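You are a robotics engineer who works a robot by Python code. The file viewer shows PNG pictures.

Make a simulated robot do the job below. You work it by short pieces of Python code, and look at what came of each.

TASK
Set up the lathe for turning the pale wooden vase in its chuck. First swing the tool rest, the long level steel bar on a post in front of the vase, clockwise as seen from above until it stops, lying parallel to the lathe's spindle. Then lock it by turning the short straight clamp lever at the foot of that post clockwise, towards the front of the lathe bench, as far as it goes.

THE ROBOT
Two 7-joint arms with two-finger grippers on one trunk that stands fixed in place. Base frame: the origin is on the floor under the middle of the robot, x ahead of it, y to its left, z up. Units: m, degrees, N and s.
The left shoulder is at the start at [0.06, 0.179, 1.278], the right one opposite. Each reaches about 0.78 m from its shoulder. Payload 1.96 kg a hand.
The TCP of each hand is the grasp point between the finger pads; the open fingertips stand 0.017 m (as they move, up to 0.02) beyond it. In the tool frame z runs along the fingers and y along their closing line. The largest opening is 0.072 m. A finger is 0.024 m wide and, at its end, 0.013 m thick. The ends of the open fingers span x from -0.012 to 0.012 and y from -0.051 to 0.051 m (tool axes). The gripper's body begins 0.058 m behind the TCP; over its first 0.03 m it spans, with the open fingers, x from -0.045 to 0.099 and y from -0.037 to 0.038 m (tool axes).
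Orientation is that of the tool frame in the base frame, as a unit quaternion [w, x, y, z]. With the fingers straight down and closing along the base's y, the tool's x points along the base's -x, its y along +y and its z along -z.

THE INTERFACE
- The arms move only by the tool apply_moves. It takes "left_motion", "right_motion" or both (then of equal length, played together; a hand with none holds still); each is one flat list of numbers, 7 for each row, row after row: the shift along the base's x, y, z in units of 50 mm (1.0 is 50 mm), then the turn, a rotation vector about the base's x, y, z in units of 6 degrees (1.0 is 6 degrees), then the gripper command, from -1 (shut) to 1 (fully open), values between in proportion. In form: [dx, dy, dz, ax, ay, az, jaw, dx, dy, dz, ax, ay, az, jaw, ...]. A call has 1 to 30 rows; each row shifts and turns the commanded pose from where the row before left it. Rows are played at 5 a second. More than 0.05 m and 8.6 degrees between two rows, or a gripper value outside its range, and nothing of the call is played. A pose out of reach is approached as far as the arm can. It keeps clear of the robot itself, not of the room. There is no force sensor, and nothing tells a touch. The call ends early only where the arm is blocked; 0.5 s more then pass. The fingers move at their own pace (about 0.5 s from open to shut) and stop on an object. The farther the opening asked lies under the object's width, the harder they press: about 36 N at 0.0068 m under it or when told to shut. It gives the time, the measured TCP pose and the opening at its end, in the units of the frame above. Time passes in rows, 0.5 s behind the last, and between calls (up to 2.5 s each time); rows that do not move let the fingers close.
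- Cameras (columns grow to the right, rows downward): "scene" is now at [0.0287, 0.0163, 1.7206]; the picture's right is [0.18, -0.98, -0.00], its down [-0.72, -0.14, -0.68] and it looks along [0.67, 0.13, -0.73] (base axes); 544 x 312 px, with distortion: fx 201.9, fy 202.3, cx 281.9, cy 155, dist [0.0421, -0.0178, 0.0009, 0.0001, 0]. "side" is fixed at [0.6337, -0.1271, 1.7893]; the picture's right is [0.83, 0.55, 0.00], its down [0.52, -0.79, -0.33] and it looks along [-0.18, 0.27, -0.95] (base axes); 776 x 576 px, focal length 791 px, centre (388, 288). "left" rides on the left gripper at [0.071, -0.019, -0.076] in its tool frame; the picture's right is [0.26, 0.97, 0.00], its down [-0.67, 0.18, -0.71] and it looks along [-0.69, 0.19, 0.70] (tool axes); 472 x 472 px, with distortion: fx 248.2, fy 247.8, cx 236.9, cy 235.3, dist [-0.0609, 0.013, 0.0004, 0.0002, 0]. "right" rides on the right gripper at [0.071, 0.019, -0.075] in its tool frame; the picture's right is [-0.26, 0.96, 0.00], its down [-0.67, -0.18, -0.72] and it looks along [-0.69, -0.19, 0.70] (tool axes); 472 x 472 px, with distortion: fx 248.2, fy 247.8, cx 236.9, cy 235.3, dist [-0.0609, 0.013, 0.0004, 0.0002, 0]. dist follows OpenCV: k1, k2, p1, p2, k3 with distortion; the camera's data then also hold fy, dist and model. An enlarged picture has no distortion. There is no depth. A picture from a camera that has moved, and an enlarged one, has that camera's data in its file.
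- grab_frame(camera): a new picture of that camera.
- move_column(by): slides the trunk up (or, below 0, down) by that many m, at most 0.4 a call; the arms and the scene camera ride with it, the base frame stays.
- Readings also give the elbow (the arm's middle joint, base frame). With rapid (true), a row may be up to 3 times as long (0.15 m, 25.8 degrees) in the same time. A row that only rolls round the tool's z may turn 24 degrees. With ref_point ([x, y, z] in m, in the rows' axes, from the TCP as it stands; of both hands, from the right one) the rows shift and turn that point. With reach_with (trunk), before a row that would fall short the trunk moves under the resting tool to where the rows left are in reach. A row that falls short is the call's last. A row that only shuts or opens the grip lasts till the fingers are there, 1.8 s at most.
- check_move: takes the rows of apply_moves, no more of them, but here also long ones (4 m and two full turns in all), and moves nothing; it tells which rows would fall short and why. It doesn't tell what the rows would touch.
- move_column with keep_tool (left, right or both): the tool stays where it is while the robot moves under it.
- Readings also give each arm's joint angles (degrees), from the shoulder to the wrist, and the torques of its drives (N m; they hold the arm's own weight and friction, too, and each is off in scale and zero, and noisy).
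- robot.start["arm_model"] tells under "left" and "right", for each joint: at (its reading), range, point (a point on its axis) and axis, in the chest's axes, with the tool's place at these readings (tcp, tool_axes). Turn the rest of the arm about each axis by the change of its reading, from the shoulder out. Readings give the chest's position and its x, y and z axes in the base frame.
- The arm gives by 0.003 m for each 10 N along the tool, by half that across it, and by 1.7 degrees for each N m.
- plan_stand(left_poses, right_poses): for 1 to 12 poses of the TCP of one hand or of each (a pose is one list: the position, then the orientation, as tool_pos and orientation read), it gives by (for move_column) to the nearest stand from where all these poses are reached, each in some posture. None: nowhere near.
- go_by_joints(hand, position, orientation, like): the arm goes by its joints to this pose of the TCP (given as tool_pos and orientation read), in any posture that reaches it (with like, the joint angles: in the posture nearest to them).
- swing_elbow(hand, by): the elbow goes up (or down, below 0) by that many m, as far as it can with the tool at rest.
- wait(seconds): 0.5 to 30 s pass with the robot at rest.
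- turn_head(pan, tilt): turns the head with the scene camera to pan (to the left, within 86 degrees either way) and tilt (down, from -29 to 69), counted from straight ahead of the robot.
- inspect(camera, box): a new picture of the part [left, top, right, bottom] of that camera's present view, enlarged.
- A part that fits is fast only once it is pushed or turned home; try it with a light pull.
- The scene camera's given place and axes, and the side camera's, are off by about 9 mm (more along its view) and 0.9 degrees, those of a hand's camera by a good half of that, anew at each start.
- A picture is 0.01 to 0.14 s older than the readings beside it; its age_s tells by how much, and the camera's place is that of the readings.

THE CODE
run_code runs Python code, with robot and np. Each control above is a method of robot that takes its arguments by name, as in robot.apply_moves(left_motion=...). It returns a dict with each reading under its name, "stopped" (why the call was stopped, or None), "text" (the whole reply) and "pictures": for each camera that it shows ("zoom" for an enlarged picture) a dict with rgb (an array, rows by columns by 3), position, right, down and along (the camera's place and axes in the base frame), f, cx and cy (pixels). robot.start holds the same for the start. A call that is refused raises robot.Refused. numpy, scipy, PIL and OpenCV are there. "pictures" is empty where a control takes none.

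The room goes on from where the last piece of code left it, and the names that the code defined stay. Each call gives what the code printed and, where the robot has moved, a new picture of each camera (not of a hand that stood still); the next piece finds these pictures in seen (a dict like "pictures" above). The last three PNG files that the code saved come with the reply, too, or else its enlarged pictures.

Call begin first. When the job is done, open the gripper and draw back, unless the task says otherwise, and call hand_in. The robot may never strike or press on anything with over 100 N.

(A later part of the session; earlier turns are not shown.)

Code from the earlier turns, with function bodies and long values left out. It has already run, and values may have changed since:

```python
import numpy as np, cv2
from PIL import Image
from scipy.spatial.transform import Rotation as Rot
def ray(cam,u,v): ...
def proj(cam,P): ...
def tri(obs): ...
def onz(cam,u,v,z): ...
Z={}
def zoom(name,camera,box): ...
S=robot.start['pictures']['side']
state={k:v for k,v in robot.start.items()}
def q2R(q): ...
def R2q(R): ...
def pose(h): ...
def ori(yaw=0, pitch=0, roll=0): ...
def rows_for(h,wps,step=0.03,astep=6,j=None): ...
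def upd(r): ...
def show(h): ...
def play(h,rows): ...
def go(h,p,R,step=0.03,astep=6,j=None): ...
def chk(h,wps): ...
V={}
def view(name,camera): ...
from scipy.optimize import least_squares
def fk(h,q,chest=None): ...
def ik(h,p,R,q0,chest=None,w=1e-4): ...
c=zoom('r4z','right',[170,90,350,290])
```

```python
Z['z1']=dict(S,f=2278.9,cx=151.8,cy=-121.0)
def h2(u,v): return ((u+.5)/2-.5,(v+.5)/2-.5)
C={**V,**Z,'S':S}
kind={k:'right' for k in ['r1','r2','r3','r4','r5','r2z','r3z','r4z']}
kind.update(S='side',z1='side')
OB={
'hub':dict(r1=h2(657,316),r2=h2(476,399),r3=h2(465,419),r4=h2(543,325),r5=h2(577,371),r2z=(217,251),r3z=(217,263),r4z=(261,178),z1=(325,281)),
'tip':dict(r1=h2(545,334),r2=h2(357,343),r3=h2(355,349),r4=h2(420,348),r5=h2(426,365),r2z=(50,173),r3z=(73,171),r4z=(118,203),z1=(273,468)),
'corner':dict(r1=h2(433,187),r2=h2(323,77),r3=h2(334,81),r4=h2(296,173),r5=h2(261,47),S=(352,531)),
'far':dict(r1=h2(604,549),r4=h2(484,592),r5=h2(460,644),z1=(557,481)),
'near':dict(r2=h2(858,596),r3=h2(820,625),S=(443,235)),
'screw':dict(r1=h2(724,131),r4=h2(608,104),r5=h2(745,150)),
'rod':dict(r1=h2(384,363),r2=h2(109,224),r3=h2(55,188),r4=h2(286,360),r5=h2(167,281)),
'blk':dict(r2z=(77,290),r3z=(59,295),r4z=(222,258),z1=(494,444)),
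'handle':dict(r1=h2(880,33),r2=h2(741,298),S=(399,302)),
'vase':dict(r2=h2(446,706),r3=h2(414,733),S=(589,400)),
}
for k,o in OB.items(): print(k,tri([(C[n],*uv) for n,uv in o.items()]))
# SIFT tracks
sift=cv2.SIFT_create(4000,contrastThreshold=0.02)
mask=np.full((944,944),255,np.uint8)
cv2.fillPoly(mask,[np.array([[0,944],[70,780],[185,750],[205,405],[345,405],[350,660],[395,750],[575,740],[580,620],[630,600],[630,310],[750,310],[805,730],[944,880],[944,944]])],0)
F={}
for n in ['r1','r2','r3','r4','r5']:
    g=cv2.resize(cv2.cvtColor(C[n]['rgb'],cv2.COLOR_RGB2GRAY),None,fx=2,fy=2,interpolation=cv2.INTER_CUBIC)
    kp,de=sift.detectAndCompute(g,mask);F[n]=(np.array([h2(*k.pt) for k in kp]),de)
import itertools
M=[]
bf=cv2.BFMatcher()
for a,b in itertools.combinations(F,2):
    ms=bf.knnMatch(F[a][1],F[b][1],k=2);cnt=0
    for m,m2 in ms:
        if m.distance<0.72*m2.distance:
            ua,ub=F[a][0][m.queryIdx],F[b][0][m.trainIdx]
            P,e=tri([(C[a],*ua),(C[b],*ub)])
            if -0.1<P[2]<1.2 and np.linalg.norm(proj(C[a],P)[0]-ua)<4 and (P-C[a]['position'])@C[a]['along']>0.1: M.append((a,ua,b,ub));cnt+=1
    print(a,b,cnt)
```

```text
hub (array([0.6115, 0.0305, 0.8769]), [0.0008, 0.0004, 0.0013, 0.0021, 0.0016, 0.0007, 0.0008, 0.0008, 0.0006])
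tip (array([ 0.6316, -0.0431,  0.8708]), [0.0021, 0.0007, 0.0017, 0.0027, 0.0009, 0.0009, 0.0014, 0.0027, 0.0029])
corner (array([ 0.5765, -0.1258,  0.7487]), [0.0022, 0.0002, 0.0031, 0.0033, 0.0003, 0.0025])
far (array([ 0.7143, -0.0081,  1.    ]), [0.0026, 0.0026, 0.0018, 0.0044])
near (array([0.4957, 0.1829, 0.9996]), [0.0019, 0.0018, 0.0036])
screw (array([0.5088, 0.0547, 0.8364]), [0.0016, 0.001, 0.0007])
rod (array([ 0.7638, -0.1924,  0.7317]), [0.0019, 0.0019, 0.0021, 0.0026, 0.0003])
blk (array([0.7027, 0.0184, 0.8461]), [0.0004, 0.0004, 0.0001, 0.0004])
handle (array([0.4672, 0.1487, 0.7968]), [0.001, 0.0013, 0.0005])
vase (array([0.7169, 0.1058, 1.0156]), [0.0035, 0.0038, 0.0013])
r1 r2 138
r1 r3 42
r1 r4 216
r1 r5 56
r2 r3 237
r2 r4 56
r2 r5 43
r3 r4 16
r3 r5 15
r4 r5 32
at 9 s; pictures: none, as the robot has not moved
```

```python
def corr(cam,x):
    # x: shift (3) and turn (3) in camera axes
    B=np.stack([cam['right'],cam['down'],cam['along']],1)
    U,_,Vt=np.linalg.svd(B);B=U@Vt
    B2=B@Rot.from_rotvec(x[3:6]).as_matrix()
    c=dict(cam);c['position']=np.array(cam['position'])+B@x[:3];c['right'],c['down'],c['along']=B2.T
    return c
def nrm(cam,uv):
    o,d=ray(cam,*uv);B=np.stack([cam['right'],cam['down'],cam['along']],1);v=np.linalg.solve(B,d);return v/np.linalg.norm(v)
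names=['r1','r2','r3','r4','r5']
base={n:n for n in names};base.update(r2z='r2',r3z='r3',r4z='r4',S='S',z1='S')
OBn={k:[(base[n],nrm(C[n],uv)) for n,uv in o.items()] for k,o in OB.items()}
ia=np.array([names.index(m[0]) for m in M]);ib=np.array([names.index(m[2]) for m in M])
da=np.array([nrm(C[m[0]],m[1]) for m in M]);db=np.array([nrm(C[m[2]],m[3]) for m in M])
def cams(x):
    out={}
    for i,n in enumerate(names):
        c=corr(C[n],x[:6]+x[12+6*i:18+6*i]);out[n]=(c['position'],np.stack([c['right'],c['down'],c['along']],1))
    c=corr(S,x[6:12]);out['S']=(c['position'],np.stack([c['right'],c['down'],c['along']],1))
    return out
PT={}
def res(x):
    cs=cams(x);r=[]
    O=np.array([cs[n][0] for n in names]);B=np.array([cs[n][1] for n in names])
    A=np.einsum('nij,nj->ni',B[ia],da);Bb=np.einsum('nij,nj->ni',B[ib],db);t=O[ib]-O[ia];t/=np.linalg.norm(t,axis=1)[:,None]
    e=np.einsum('ni,ni->n',np.cross(A,Bb),t)/np.sqrt(np.sum(np.cross(A,t)**2,1)+np.sum(np.cross(Bb,t)**2,1))
    r+=list(e*248/0.5)
    for k,ob in OBn.items():
        Am=np.zeros((3,3));b=np.zeros(3)
        for n,d in ob:
            dd=cs[n][1]@d;Mm=np.eye(3)-np.outer(dd,dd);Am+=Mm;b+=Mm@cs[n][0]
        P=np.linalg.solve(Am,b);PT[k]=P
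        for n,d in ob:
            r+=list(np.cross(P-cs[n][0],cs[n][1]@d)/0.001)
    r+=list(x[:3]/0.003)+list(x[3:6]/0.006)+list(x[6:9]/0.007)+list(x[9:12]/0.01)
    for i in range(5): r+=list(x[12+6*i:15+6*i]/0.0007)+list(x[15+6*i:18+6*i]/0.002)
    return np.array(r)
s=least_squares(res,np.zeros(42),loss='soft_l1',x_scale=0.001)
rr=res(s.x);print(s.x.reshape(-1,6),np.median(abs(rr[:len(M)])))
XR=s.x[:6].copy();XS=s.x[6:12].copy()
for k,v in PT.items():print(k,v)
Sc=corr(S,XS)
for z in (1.005,1.015):
    print(onz(Sc,589,400,z),onz(Sc,672,262,z),onz(Sc,715,190,z),onz(Sc,776,85,z))
CC={n:corr(C[n],XR if kind[n]=='right' else XS) for n in kind}
print('collar',tri([(CC['r2z'],192,343),(CC['r3z'],183,350),(CC['r4z'],296,254)]))
print('posttop',tri([(CC['r2'],*h2(461,606)),(CC['r3'],*h2(450,630)),(CC['r4'],*h2(602,522)),(CC['r5'],*h2(611,606))]))
d=PT['far']-PT['near'];print(np.degrees(np.arctan2(d[1],d[0])),np.linalg.norm(d))
d=PT['tip']-PT['hub'];print(np.degrees(np.arctan2(d[1],d[0])),np.linalg.norm(d))
```

```text
[[-0.0004 -0.0006  0.0034 -0.0004  0.0093 -0.0009]
 [-0.012   0.0054  0.0044  0.006   0.0081 -0.0057]
 [-0.0001  0.0003 -0.0006 -0.0002  0.0006 -0.0012]
 [-0.0004  0.0001  0.0001  0.0013  0.0003  0.002 ]
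 [ 0.0007  0.0001 -0.0002 -0.0008  0.0004  0.0005]
 [-0.0002 -0.0004  0.0003 -0.0009  0.0003  0.0003]
 [ 0.0001 -0.0002  0.0006  0.0007 -0.0012 -0.0016]] 0.26345302192889014
hub [0.6083 0.0303 0.88  ]
tip [ 0.6285 -0.0416  0.8737]
corner [ 0.5747 -0.1224  0.7556]
far [ 0.71   -0.0074  0.9997]
near [0.4935 0.1788 1.0007]
screw [0.5103 0.0562 0.835 ]
rod [ 0.7592 -0.1856  0.7365]
blk [0.6977 0.0192 0.8493]
handle [0.4657 0.1455 0.8028]
vase [0.7113 0.1038 1.0151]
[0.7119 0.1078 1.005 ] [0.7134 0.2864 1.005 ] [0.714  0.3887 1.005 ] [0.7133 0.5499 1.005 ]
[0.7108 0.1047 1.015 ] [0.7123 0.281  1.015 ] [0.7129 0.382  1.015 ] [0.7122 0.5411 1.015 ]
collar (array([0.6467, 0.0529, 0.8959]), [0.0002, 0.0009, 0.0008])
posttop (array([0.6451, 0.0511, 0.9905]), [0.0008, 0.0015, 0.0007, 0.0011])
-40.70262947724858 0.2855604833783728
-74.32243084265556 0.07489532698919854
at 9 s; pictures: none, as the robot has not moved
```

```python
POST=np.array([0.645,0.050,1.000])
def barpose(ang,r=0.165,gap=0.0,pit=18,dz=0):
    # ang: direction of the long end from the post
    a=np.radians(ang);u=np.array([np.cos(a),np.sin(a),0]);n=np.array([np.sin(a),-np.cos(a),0])
    R=ori(ang-90,pit);xt=R.as_matrix()[:,0]
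    return POST+r*u+xt*0.022-n*gap+np.array([0,0,dz]),R
go('right',[0.48,-0.15,1.03],ori(30,15))
p0,R0=barpose(139.3,gap=0.015)
print(p0)
wps=[(p0+[0,0,0.08],R0),(p0,R0)]+[barpose(a) for a in (139,130,120,110,100,88)]
chk('left',wps)
go('left',p0+[0,0,0.07],R0,j=-1)
view('l1','left')
```

```text
right t 10.6 p [ 0.4801 -0.1514  1.0307] ypr [ 30.1 -15.7  -0.1] w 0.072 q [9.9, 38.3, 11.6, 113.4, 3.7, 15.5, -35.1] tau [-0.15, -10.72, 0.9, -3.88, -0.01, -0.19, -0.03] el [0.2529, -0.2037, 1.4697] stopped None
[0.4965 0.1304 0.9932]
every row is in reach
left t 13.5 p [0.4954 0.1295 1.0638] ypr [ 49.  -17.8  -0. ] w 0.0003 q [-23.5, 37.3, -12.2, 106.3, -17.5, 29.9, 78.0] tau [-0.42, -18.34, -1.39, -3.78, -0.17, -0.11, -0.1] el [0.2368, 0.1082, 1.4728] stopped None
at 14 s; pictures: scene, right, left, side, l1.png
```

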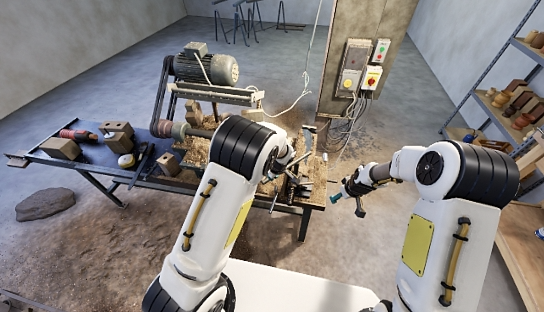

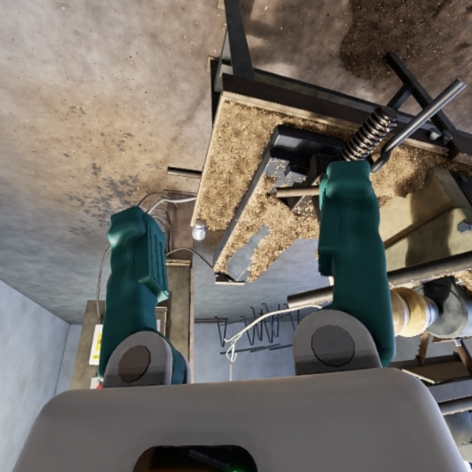

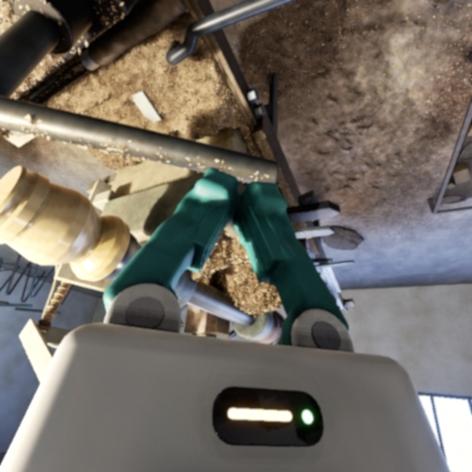

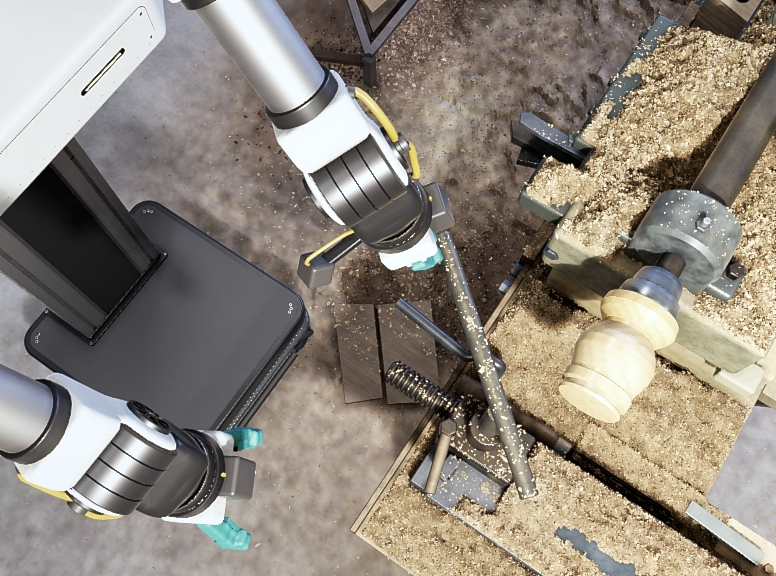

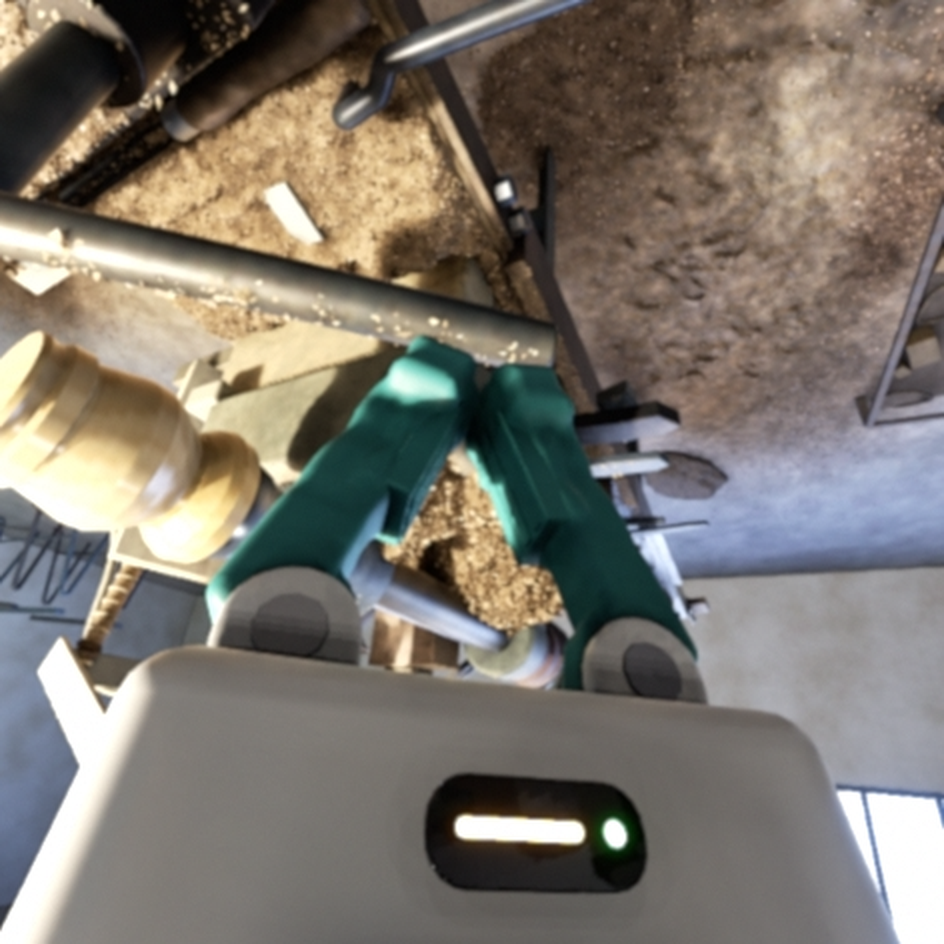

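```python
print(proj(V['l1'],PT['near'])*2)
p0,R0=barpose(139.3,r=0.16,gap=0.015)
go('left',p0,R0,step=0.015)
view('l2','left')
wps=[barpose(139.3,r=0.16)]+[barpose(a,r=0.16) for a in np.arange(138,124,-1.5)]
play('left',rows_for('left',wps,step=0.004))
print(wps[-1][0])
```

```text
[[561.6072 364.8278]]
left t 14.9 p [0.4998 0.1283 0.9946] ypr [ 49.8 -18.    0.2] w 0.0003 q [-24.3, 49.8, -13.0, 101.3, -16.7, 23.0, 81.1] tau [0.23, -18.7, -1.55, -3.77, -0.08, -0.09, -0.14] el [0.2734, 0.0922, 1.4236] stopped None
left t 19.9 p [0.5388 0.1692 0.9918] ypr [ 34.5 -18.3  -0.1] w 0.0003 q [-10.7, 51.7, -6.2, 96.2, -21.6, 19.7, 61.6] tau [0.06, -20.17, -0.75, -4.31, -0.09, -0.19, -0.15] el [0.2878, 0.1378, 1.4173] stopped None
[0.5371 0.17   0.9932]
at 20 s; pictures: scene, left, side, l2.png
```

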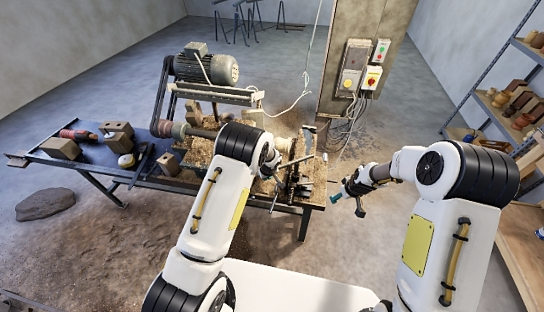

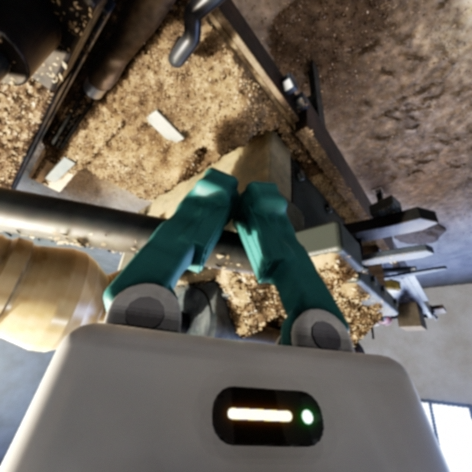

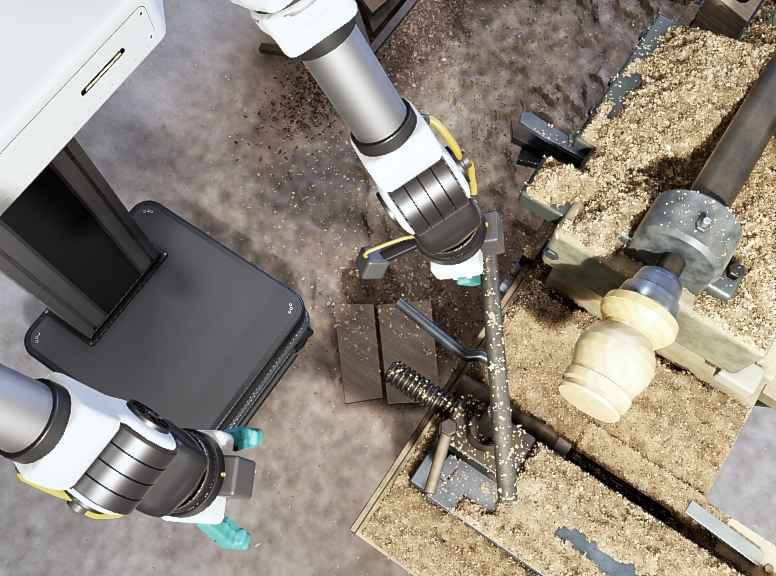

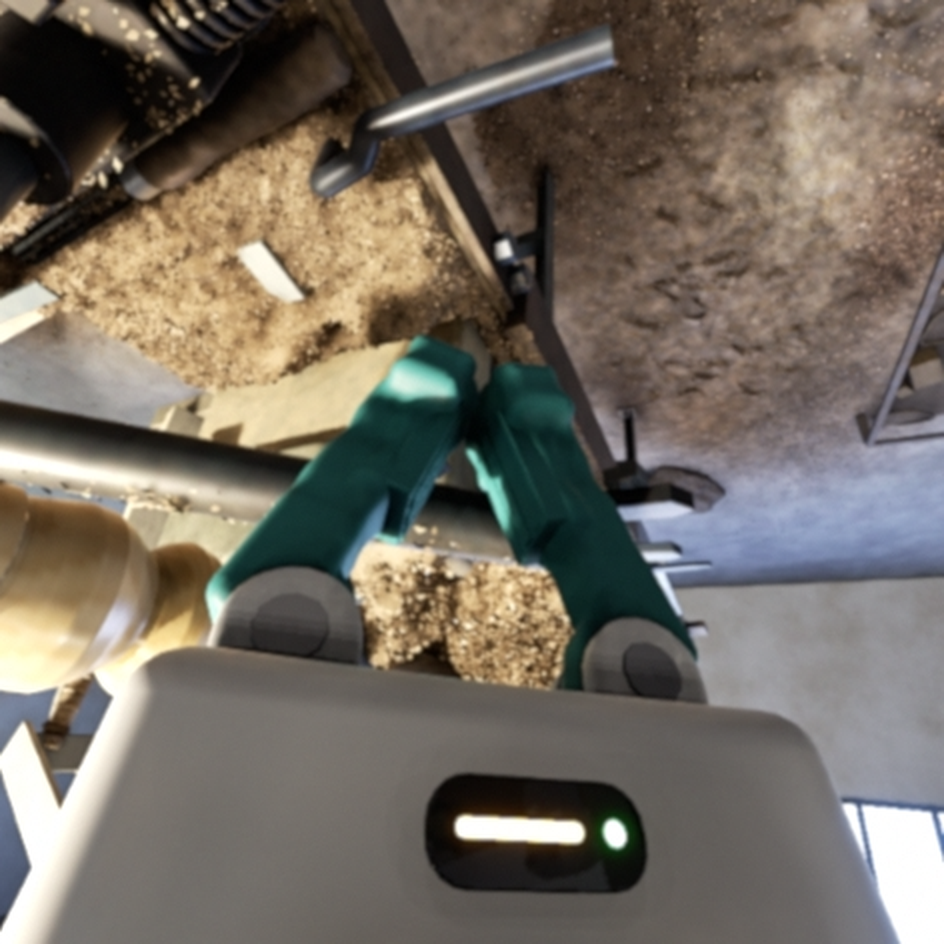

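```python
def barang(cam,a,b):
    A=onz(cam,*a,1.0);B=onz(cam,*b,1.0);d=A-B;return np.degrees(np.arctan2(d[1],d[0])),A,B
print(barang(Sc,(489,270),(507,499)),barang(Sc,(443,235),(528,494)))
wps=[barpose(a,r=0.16) for a in np.arange(123,95.5,-1.5)]
play('left',rows_for('left',wps,step=0.005))
print(wps[-1][0])
zoom('s1','side',[430,230,730,530])
```

```text
(np.float64(125.55560041796008), array([0.5568, 0.1723, 1.    ]), array([ 0.6935, -0.019 ,  1.    ])) (np.float64(139.39732489831508), array([0.4948, 0.179 , 1.    ]), array([ 0.708 , -0.0037,  1.    ]))
left t 24.2 p [0.6057 0.2084 0.993 ] ypr [  5.7 -18.    0. ] w 0.0003 q [12.1, 60.9, 13.8, 78.0, -27.6, 25.9, 21.7] tau [0.06, -24.82, 1.6, -5.94, -0.13, -0.47, -0.15] el [0.309, 0.2225, 1.3786] stopped None
[0.6075 0.2069 0.9932]
at 24 s; pictures: scene, left, side, s1.png
```

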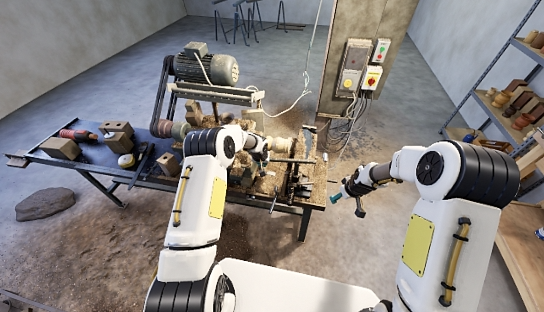

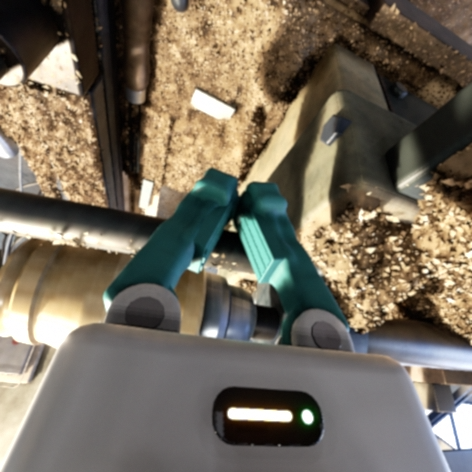

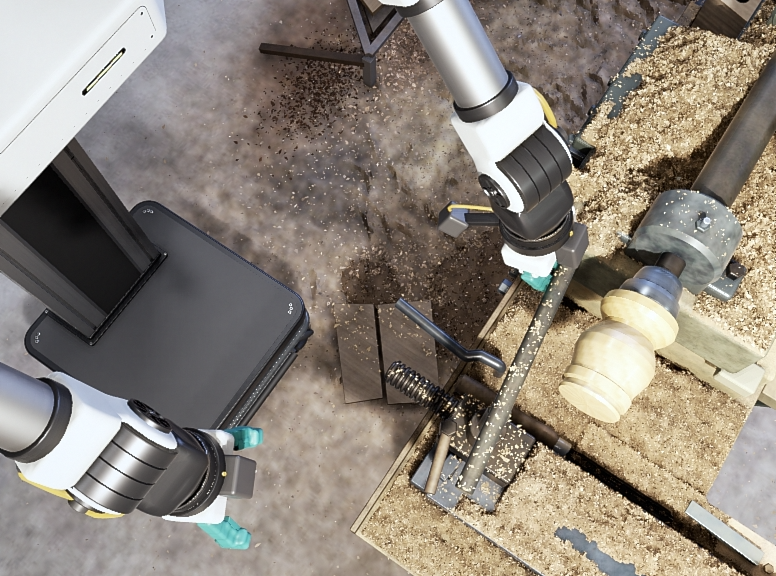

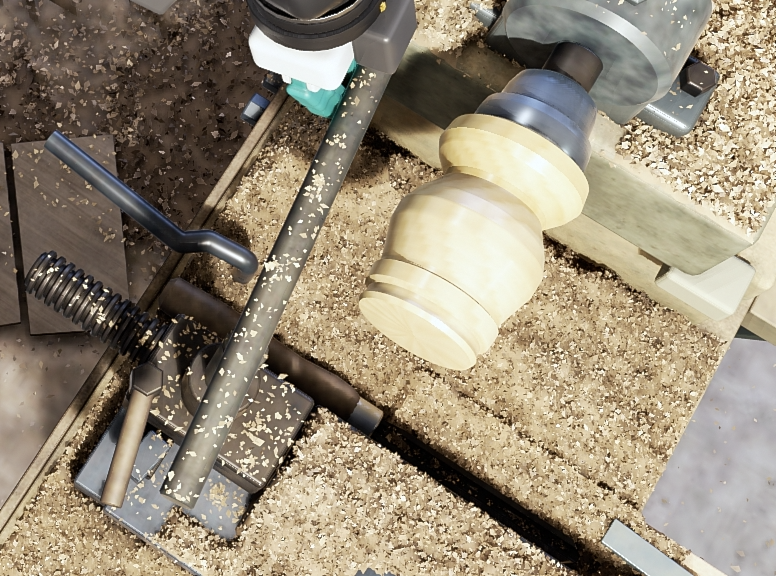

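```python
print(barang(corr(Z['s1'],XS),(372,80),(180,497)))
wps=[barpose(a,r=0.16) for a in np.arange(95,89.9,-1)]
play('left',rows_for('left',wps,step=0.005))
print(wps[-1][0])
zoom('s2','side',[430,230,730,530])
wps=[barpose(a,r=0.16) for a in (89.5,89,88.5)]
play('left',rows_for('left',wps,step=0.005))
print(wps[-1][0])
zoom('s3','side',[430,230,730,530])
```

```text
(np.float64(96.92382795841368), array([0.6252, 0.2161, 1.    ]), array([ 0.6554, -0.0331,  1.    ]))
left t 25.8 p [0.6253 0.2092 0.993 ] ypr [  0.2 -17.9  -0. ] w 0.0003 q [14.6, 64.9, 17.9, 71.0, -27.8, 29.5, 13.3] tau [0.15, -26.54, 1.95, -5.41, -0.13, -0.61, -0.13] el [0.3132, 0.2325, 1.3615] stopped None
[0.6241 0.21   0.9932]
left t 26.7 p [0.6262 0.2105 0.9926] ypr [ -1.7 -17.9  -0.1] w 0.0003 q [15.5, 65.7, 19.1, 69.8, -27.9, 30.4, 10.4] tau [0.43, -30.42, 2.85, -7.52, -0.32, -1.28, -0.14] el [0.3136, 0.2362, 1.3562] stopped None
[0.6283 0.2105 0.9932]
at 27 s; pictures: scene, left, side, s2.png, s3.png
```

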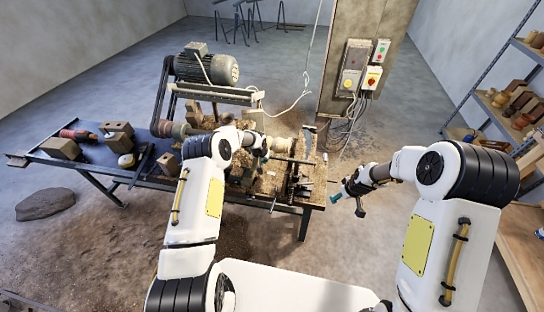

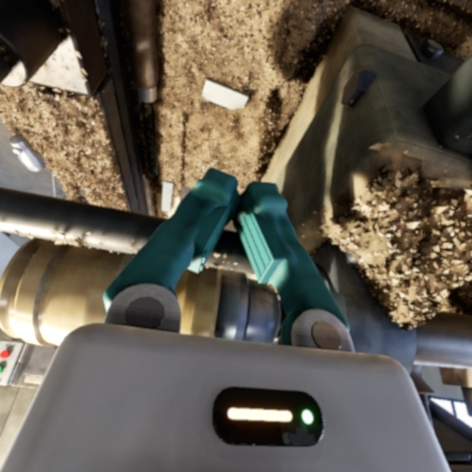

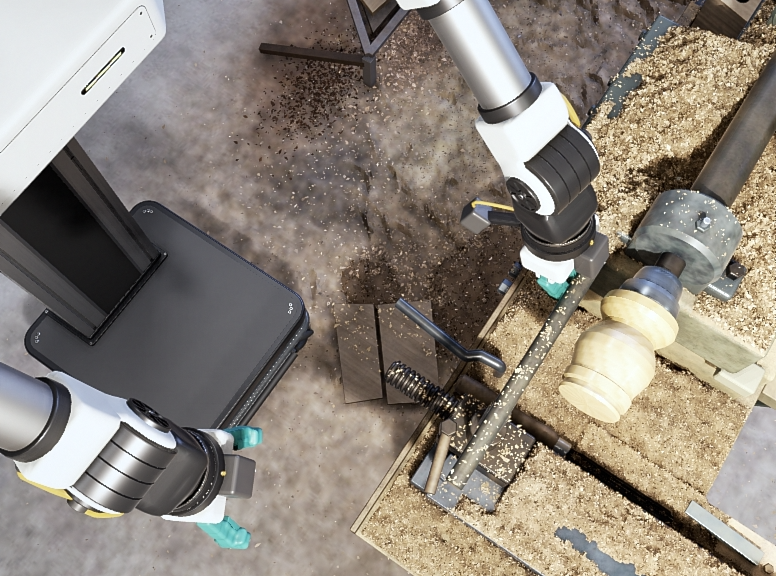

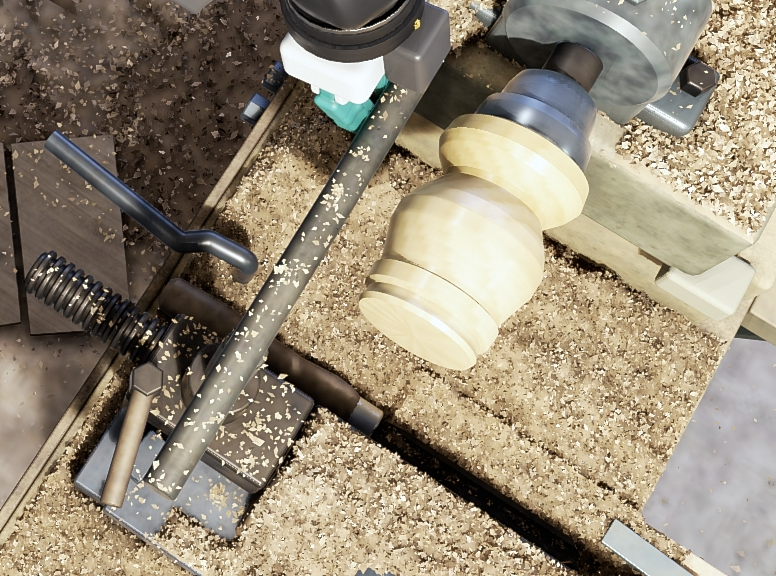

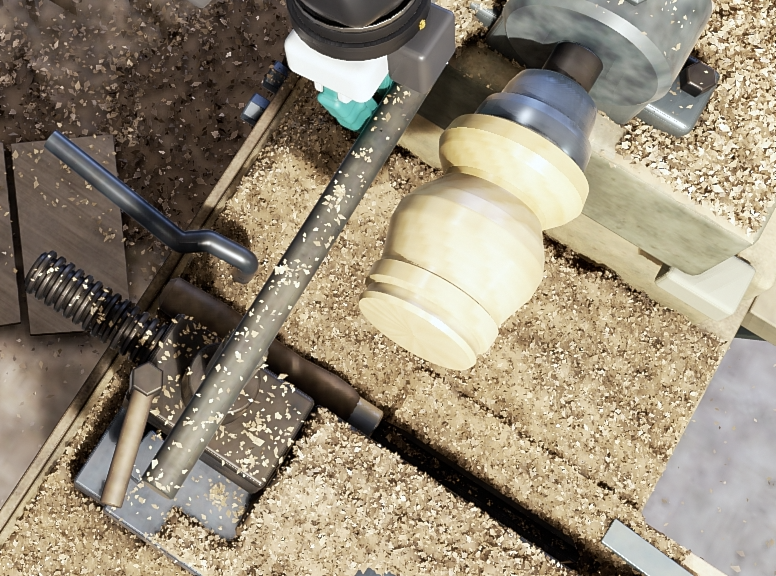

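```python
def shift(a,b,box):
    x0,y0,x1,y1=box
    A=cv2.cvtColor(Z[a]['rgb'],cv2.COLOR_RGB2GRAY)[y0:y1,x0:x1].astype(np.float32);B=cv2.cvtColor(Z[b]['rgb'],cv2.COLOR_RGB2GRAY)[y0-8:y1+8,x0-8:x1+8].astype(np.float32)
    m=cv2.matchTemplate(cv2.resize(B,None,fx=4,fy=4,interpolation=cv2.INTER_CUBIC),cv2.resize(A,None,fx=4,fy=4,interpolation=cv2.INTER_CUBIC),cv2.TM_CCOEFF_NORMED)
    _,v,_,l=cv2.minMaxLoc(m);return np.array(l)/4-8,round(v,2)
print(barang(corr(Z['s3'],XS),(403,95),(160,488)))
p,R=pose('left')
play('left',[[0.001/0.05,0,0,0,0,0,-1]]*2)
zoom('s4','side',[430,230,730,530])
play('left',[[-0.002/0.05,0,0,0,0,0,-1]]*4+[[-0.008/0.05,0,0,0,0,0,-1]]*3)
zoom('s5','side',[430,230,730,530])
for a,b in (('s2','s3'),('s3','s4'),('s4','s5')): print(a,b,shift(a,b,(326,185,348,215)))
```

```text
(np.float64(90.23512332411262), array([0.6437, 0.218 , 1.    ]), array([ 0.6447, -0.0349,  1.    ]))
left t 27.3 p [0.6266 0.2106 0.9923] ypr [ -1.6 -17.9   0. ] w 0.0003 q [15.5, 66.1, 19.2, 69.2, -27.9, 30.7, 10.3] tau [-0.74, -31.13, 3.36, -8.36, -0.18, -1.67, -0.14] el [0.3142, 0.235, 1.3571] stopped None
left t 29.1 p [0.598  0.2099 0.9939] ypr [ -1.6 -18.2  -0.1] w 0.0003 q [16.1, 59.8, 17.2, 81.2, -28.4, 24.3, 13.0] tau [-0.34, -21.3, 2.12, -4.37, 0.02, -0.2, -0.13] el [0.3044, 0.2379, 1.3857] stopped None
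s2 s3 (array([1.75, 1.  ]), 0.98)
s3 s4 (array([0., 0.]), 1.0)
s4 s5 (array([-1.5, -1. ]), 0.97)
at 29 s; pictures: scene, left, side, s4.png, s5.png
```

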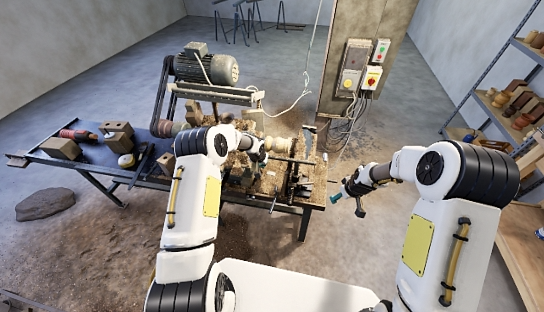

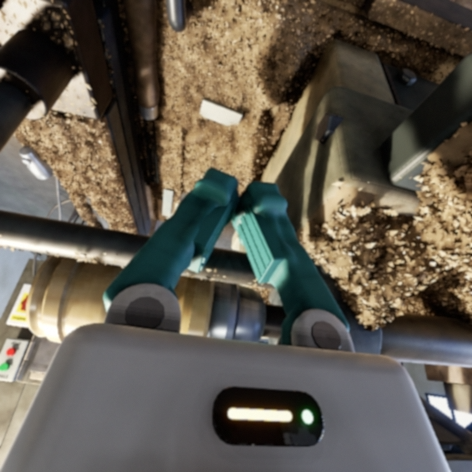

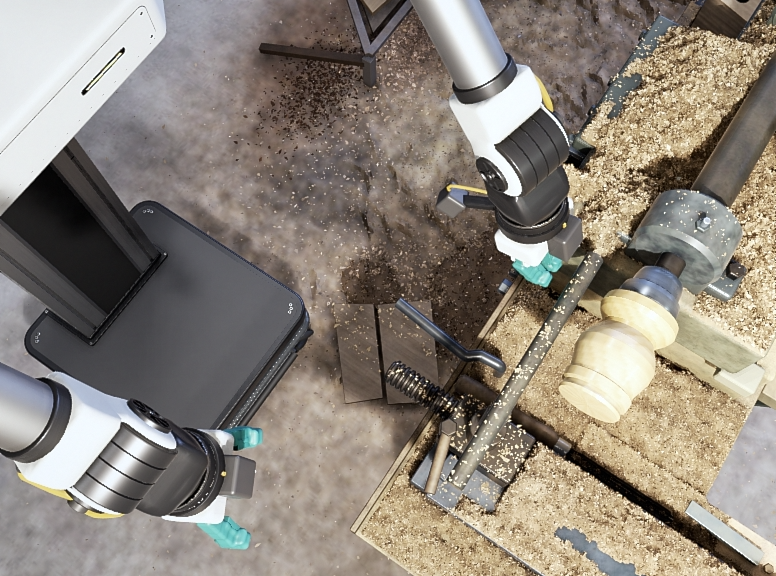

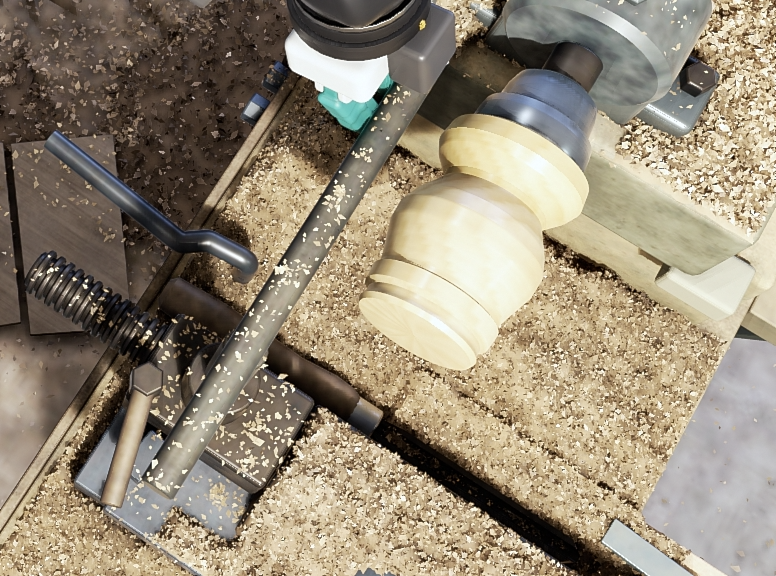

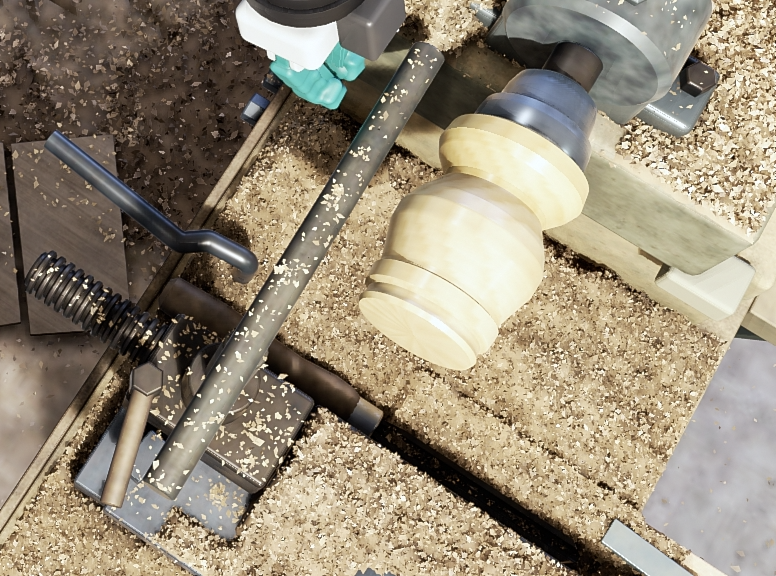

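```python
go('left',[0.53,0.22,1.04],ori(0,15))
chk('left',[([0.50,0.23,1.04],ori(-55,5))])
go('left',[0.50,0.23,1.04],ori(-55,5),j=1)
view('l3','left')
HUB=np.array([0.6083,0.0303,0.873])
def levpose(phi,r=0.055,back=0.0,az=50,pit=38,lead=0.0):
    a=np.radians(phi);l=np.array([np.cos(a),np.sin(a),0]);t=np.array([np.sin(a),-np.cos(a),0])
    A,P=np.radians(az),np.radians(pit)
    z=np.array([np.sin(P)*np.cos(A),np.sin(P)*np.sin(A),-np.cos(P)])
    x=l-(l@z)*z;x/=np.linalg.norm(x);y=np.cross(z,x)
    return HUB+r*l-back*z+lead*t,Rot.from_matrix(np.stack([x,y,z],1))
wps=[levpose(-74.3,back=0.09),levpose(-74.3)]+[levpose(a) for a in (-90,-110,-130,-150,-170,-190)]
chk('right',wps)
q=state['right_joint angles']
for p,R in wps:
    q,e=ik('right',p,R,q);print(p,q,e)
print(robot.plan_stand(right_poses=[list(map(float,p))+list(map(float,R2q(R))) for p,R in wps])['text'])
```

```text
left t 30.2 p [0.5298 0.221  1.0406] ypr [ -0.3 -15.2  -0.1] w 0.0003 q [22.4, 44.2, 20.2, 101.5, -29.4, 23.5, 16.0] tau [0.15, -18.39, 2.15, -4.21, 0.05, -0.17, -0.13] el [0.2605, 0.2483, 1.4493] stopped None
every row is in reach
left t 32.6 p [0.4998 0.2297 1.0401] ypr [-54.7  -4.6   0.3] w 0.0717 q [37.6, 50.4, 37.1, 98.3, -37.0, 41.5, -38.3] tau [0.09, -17.61, 3.55, -3.51, 0.02, -0.04, -0.11] el [0.2517, 0.3016, 1.4314] stopped None
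every row is in reach
[ 0.5876 -0.0651  0.9439] [  27.6   80.5   42.9   81.2  -34.    10.7 -102.6] 0.0
[ 0.6232 -0.0226  0.873 ] [  15.3  100.    47.8   52.1  -33.8   17.4 -109.6] 0.0
[ 0.6083 -0.0247  0.873 ] [ 16.3  96.   42.8  59.4 -27.2  12.8 -96.8] 0.0
[ 0.5895 -0.0214  0.873 ] [ 15.9  91.9  37.9  66.8 -15.9   7.4 -81.3] 0.0
[ 0.5729 -0.0118  0.873 ] [ 14.7  89.2  35.2  72.2  -2.6   3.3 -66.5] 0.0
[0.5607 0.0028 0.873 ] [ 13.2  88.   34.5  75.3  10.8   0.2 -53. ] 0.0
[0.5541 0.0207 0.873 ] [ 11.   87.9  34.7  76.   22.9  -1.7 -41.5] 0.0
[0.5541 0.0399 0.873 ] [  7.9  88.3  34.5  74.3  33.9  -2.3 -31.4] 0.0
by: -0.2
at 33 s; pictures: scene, left, side, l3.png
```

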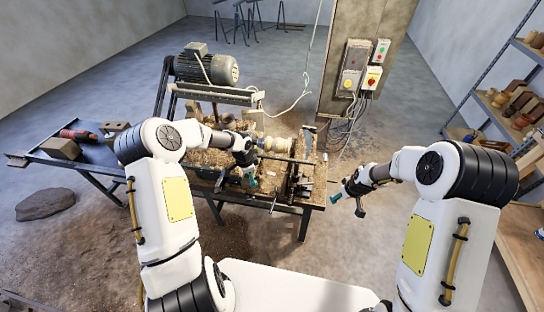

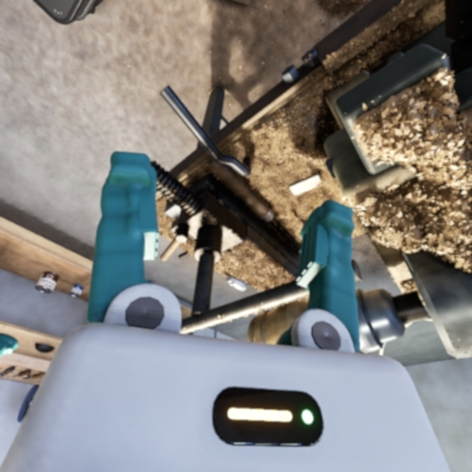

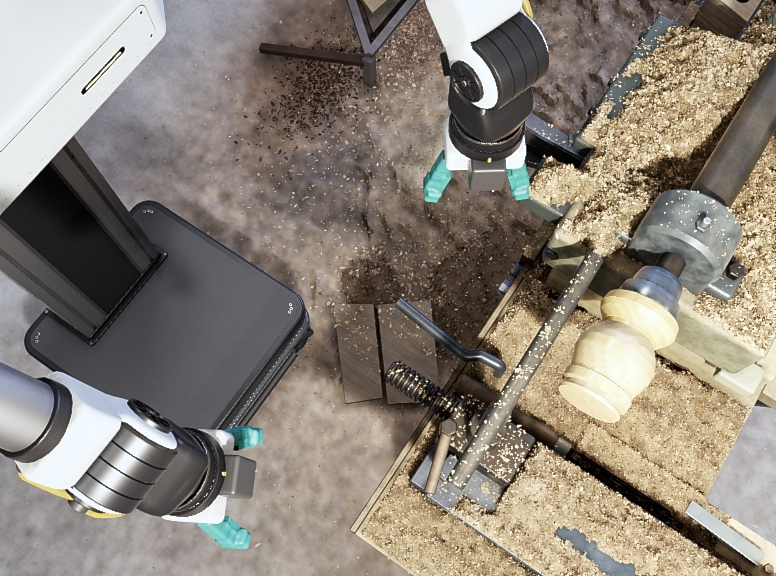

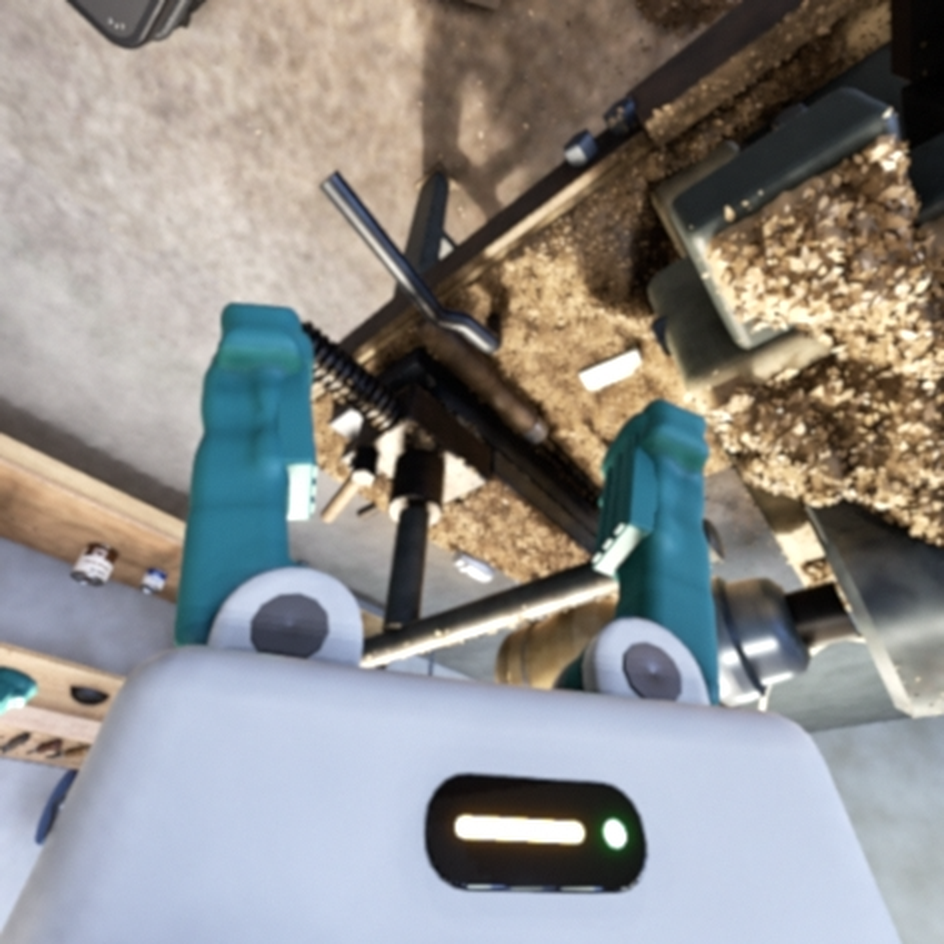

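```python
print('raised',tri([(CC['r2z'],99,163),(CC['r3z'],103,156),(CC['r4z'],167,136)]))
print('plate',tri([(CC['r2z'],79,70),(CC['r3z'],85,77),(CC['r4z'],126,110)]))
print('blk near',tri([(CC['r2z'],203,140),(CC['r3z'],200,158),(CC['r4z'],226,91)]))
go('left',[0.52,0.22,1.03],ori(-85,5))
p,R=levpose(-74.3,back=0.14)
go('right',p,R,j=0.0)
p,R=levpose(-74.3,back=0.06)
go('right',p,R,step=0.015)
c=view('r6','right')
cc=corr(c,XR)
im=np.array(Image.open('r6.png'))
for P in (PT['hub'],PT['tip'],levpose(-74.3)[0],pose('right')[0]):
    u=proj(cc,P)[0]*2+0.5;cv2.circle(im,tuple(int(x) for x in u),4,(255,0,0),-1)
Image.fromarray(im).save('r6.png')
```

```text
raised (array([ 0.6407, -0.0117,  0.8126]), [0.0079, 0.0007, 0.0082])
plate (array([ 0.6296, -0.0384,  0.7877]), [0.0009, 0.0007, 0.0002])
blk near (array([0.6043, 0.02  , 0.8107]), [0.001, 0.0006, 0.0005])
left t 34.2 p [0.5212 0.22   1.0291] ypr [-85.2  -4.9  -0.3] w 0.0717 q [36.8, 58.3, 41.1, 89.0, -40.1, 48.9, -67.9] tau [-0.41, -18.99, 4.24, -3.54, 0.04, 0.0, -0.16] el [0.2656, 0.3061, 1.3997] stopped None
right t 37.7 p [ 0.5673 -0.0879  0.9832] ypr [116.5 -16.9 -34.6] w 0.0358 q [35.1, 72.2, 45.4, 92.6, -40.3, 10.4, -95.6] tau [0.17, -12.29, 5.93, -2.23, 0.13, -0.66, -0.04] el [0.2917, -0.3107, 1.3379] stopped None
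right t 39.5 p [ 0.5989 -0.0514  0.92  ] ypr [117.3 -16.9 -34.3] w 0.0358 q [25.0, 87.0, 45.4, 73.4, -41.5, 13.0, -98.5] tau [0.06, -13.44, 5.76, -2.11, 0.1, -0.66, -0.05] el [0.3174, -0.2702, 1.2687] stopped None
at 39 s; pictures: scene, right, left, side, r6.png
```

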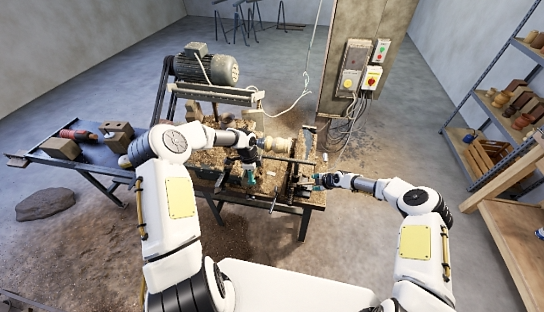

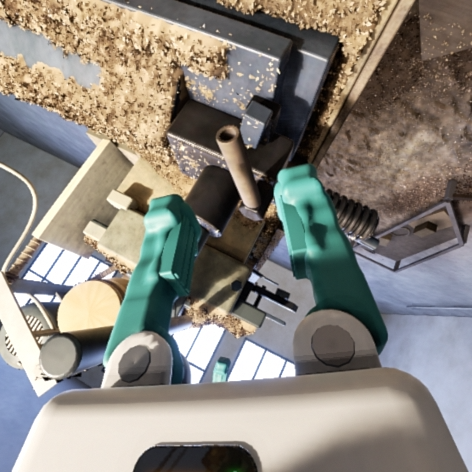

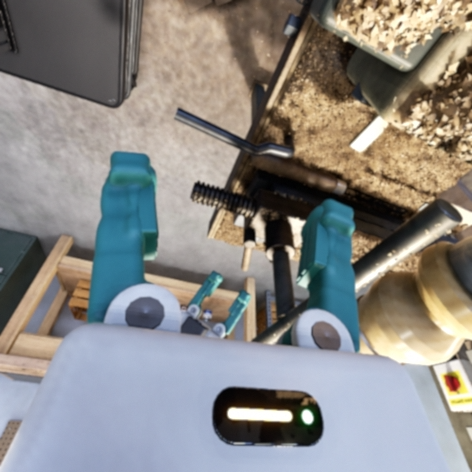

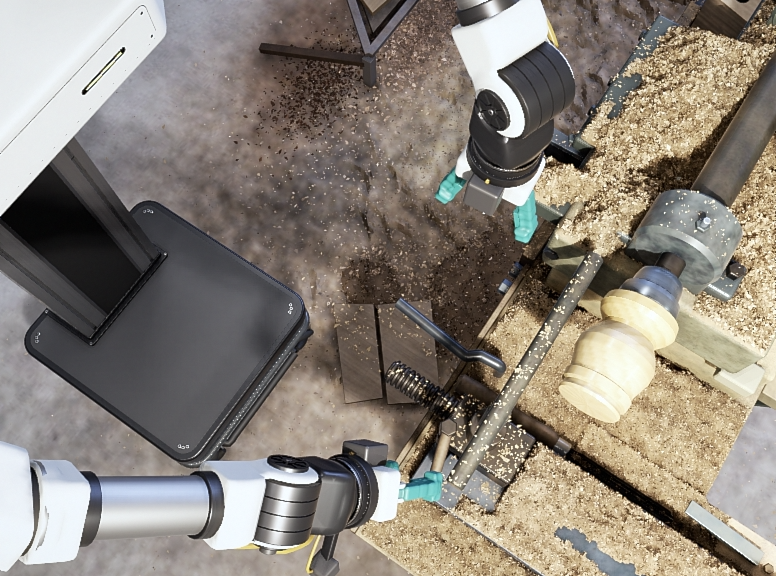

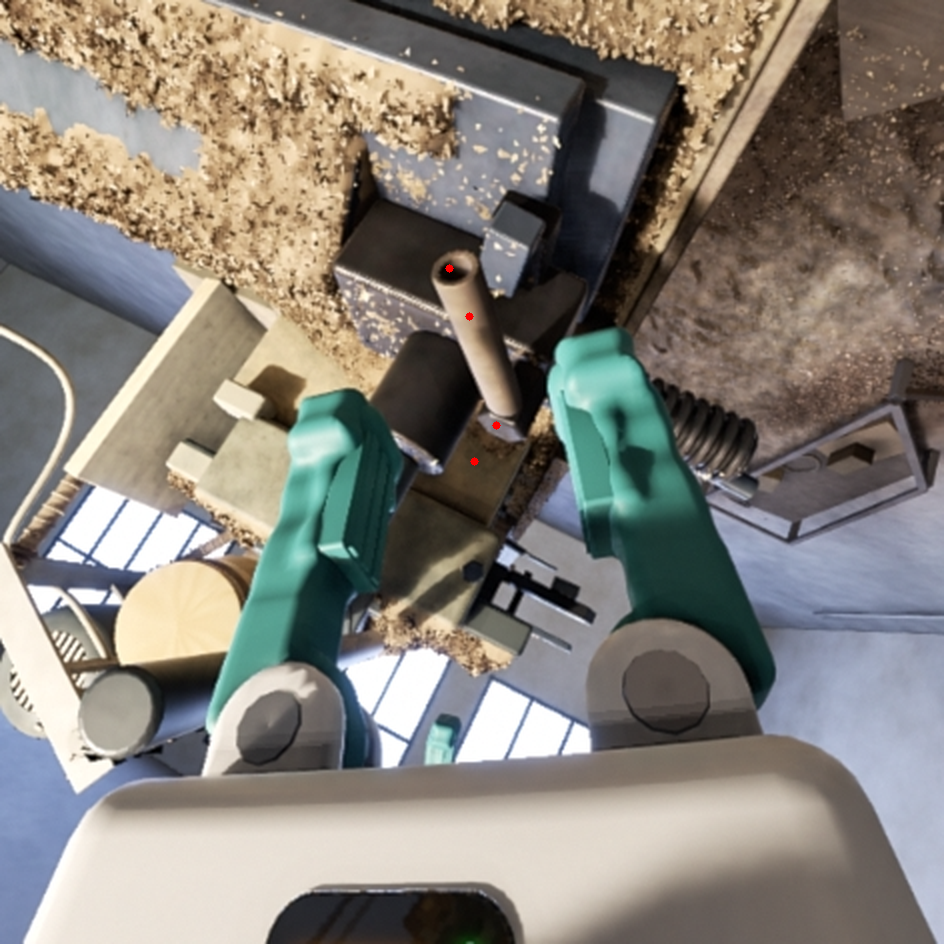

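```python
HUB=np.array([0.6088,0.0303,0.8728])
p,R=levpose(-74.3,back=0.0)
go('right',p,R,step=0.008)
print(p)
view('r7','right')
zoom('l4','left',[170,170,330,340])
```

```text
right t 42.1 p [ 0.6247 -0.0226  0.8739] ypr [117.1 -16.9 -34.3] w 0.0358 q [16.5, 101.1, 51.1, 52.1, -41.4, 18.7, -105.4] tau [0.46, -14.54, 5.07, -1.55, 0.16, -0.56, -0.04] el [0.3152, -0.2297, 1.204] stopped None
[ 0.6237 -0.0226  0.8728]
at 42 s; pictures: scene, right, side, r7.png, l4.png
```

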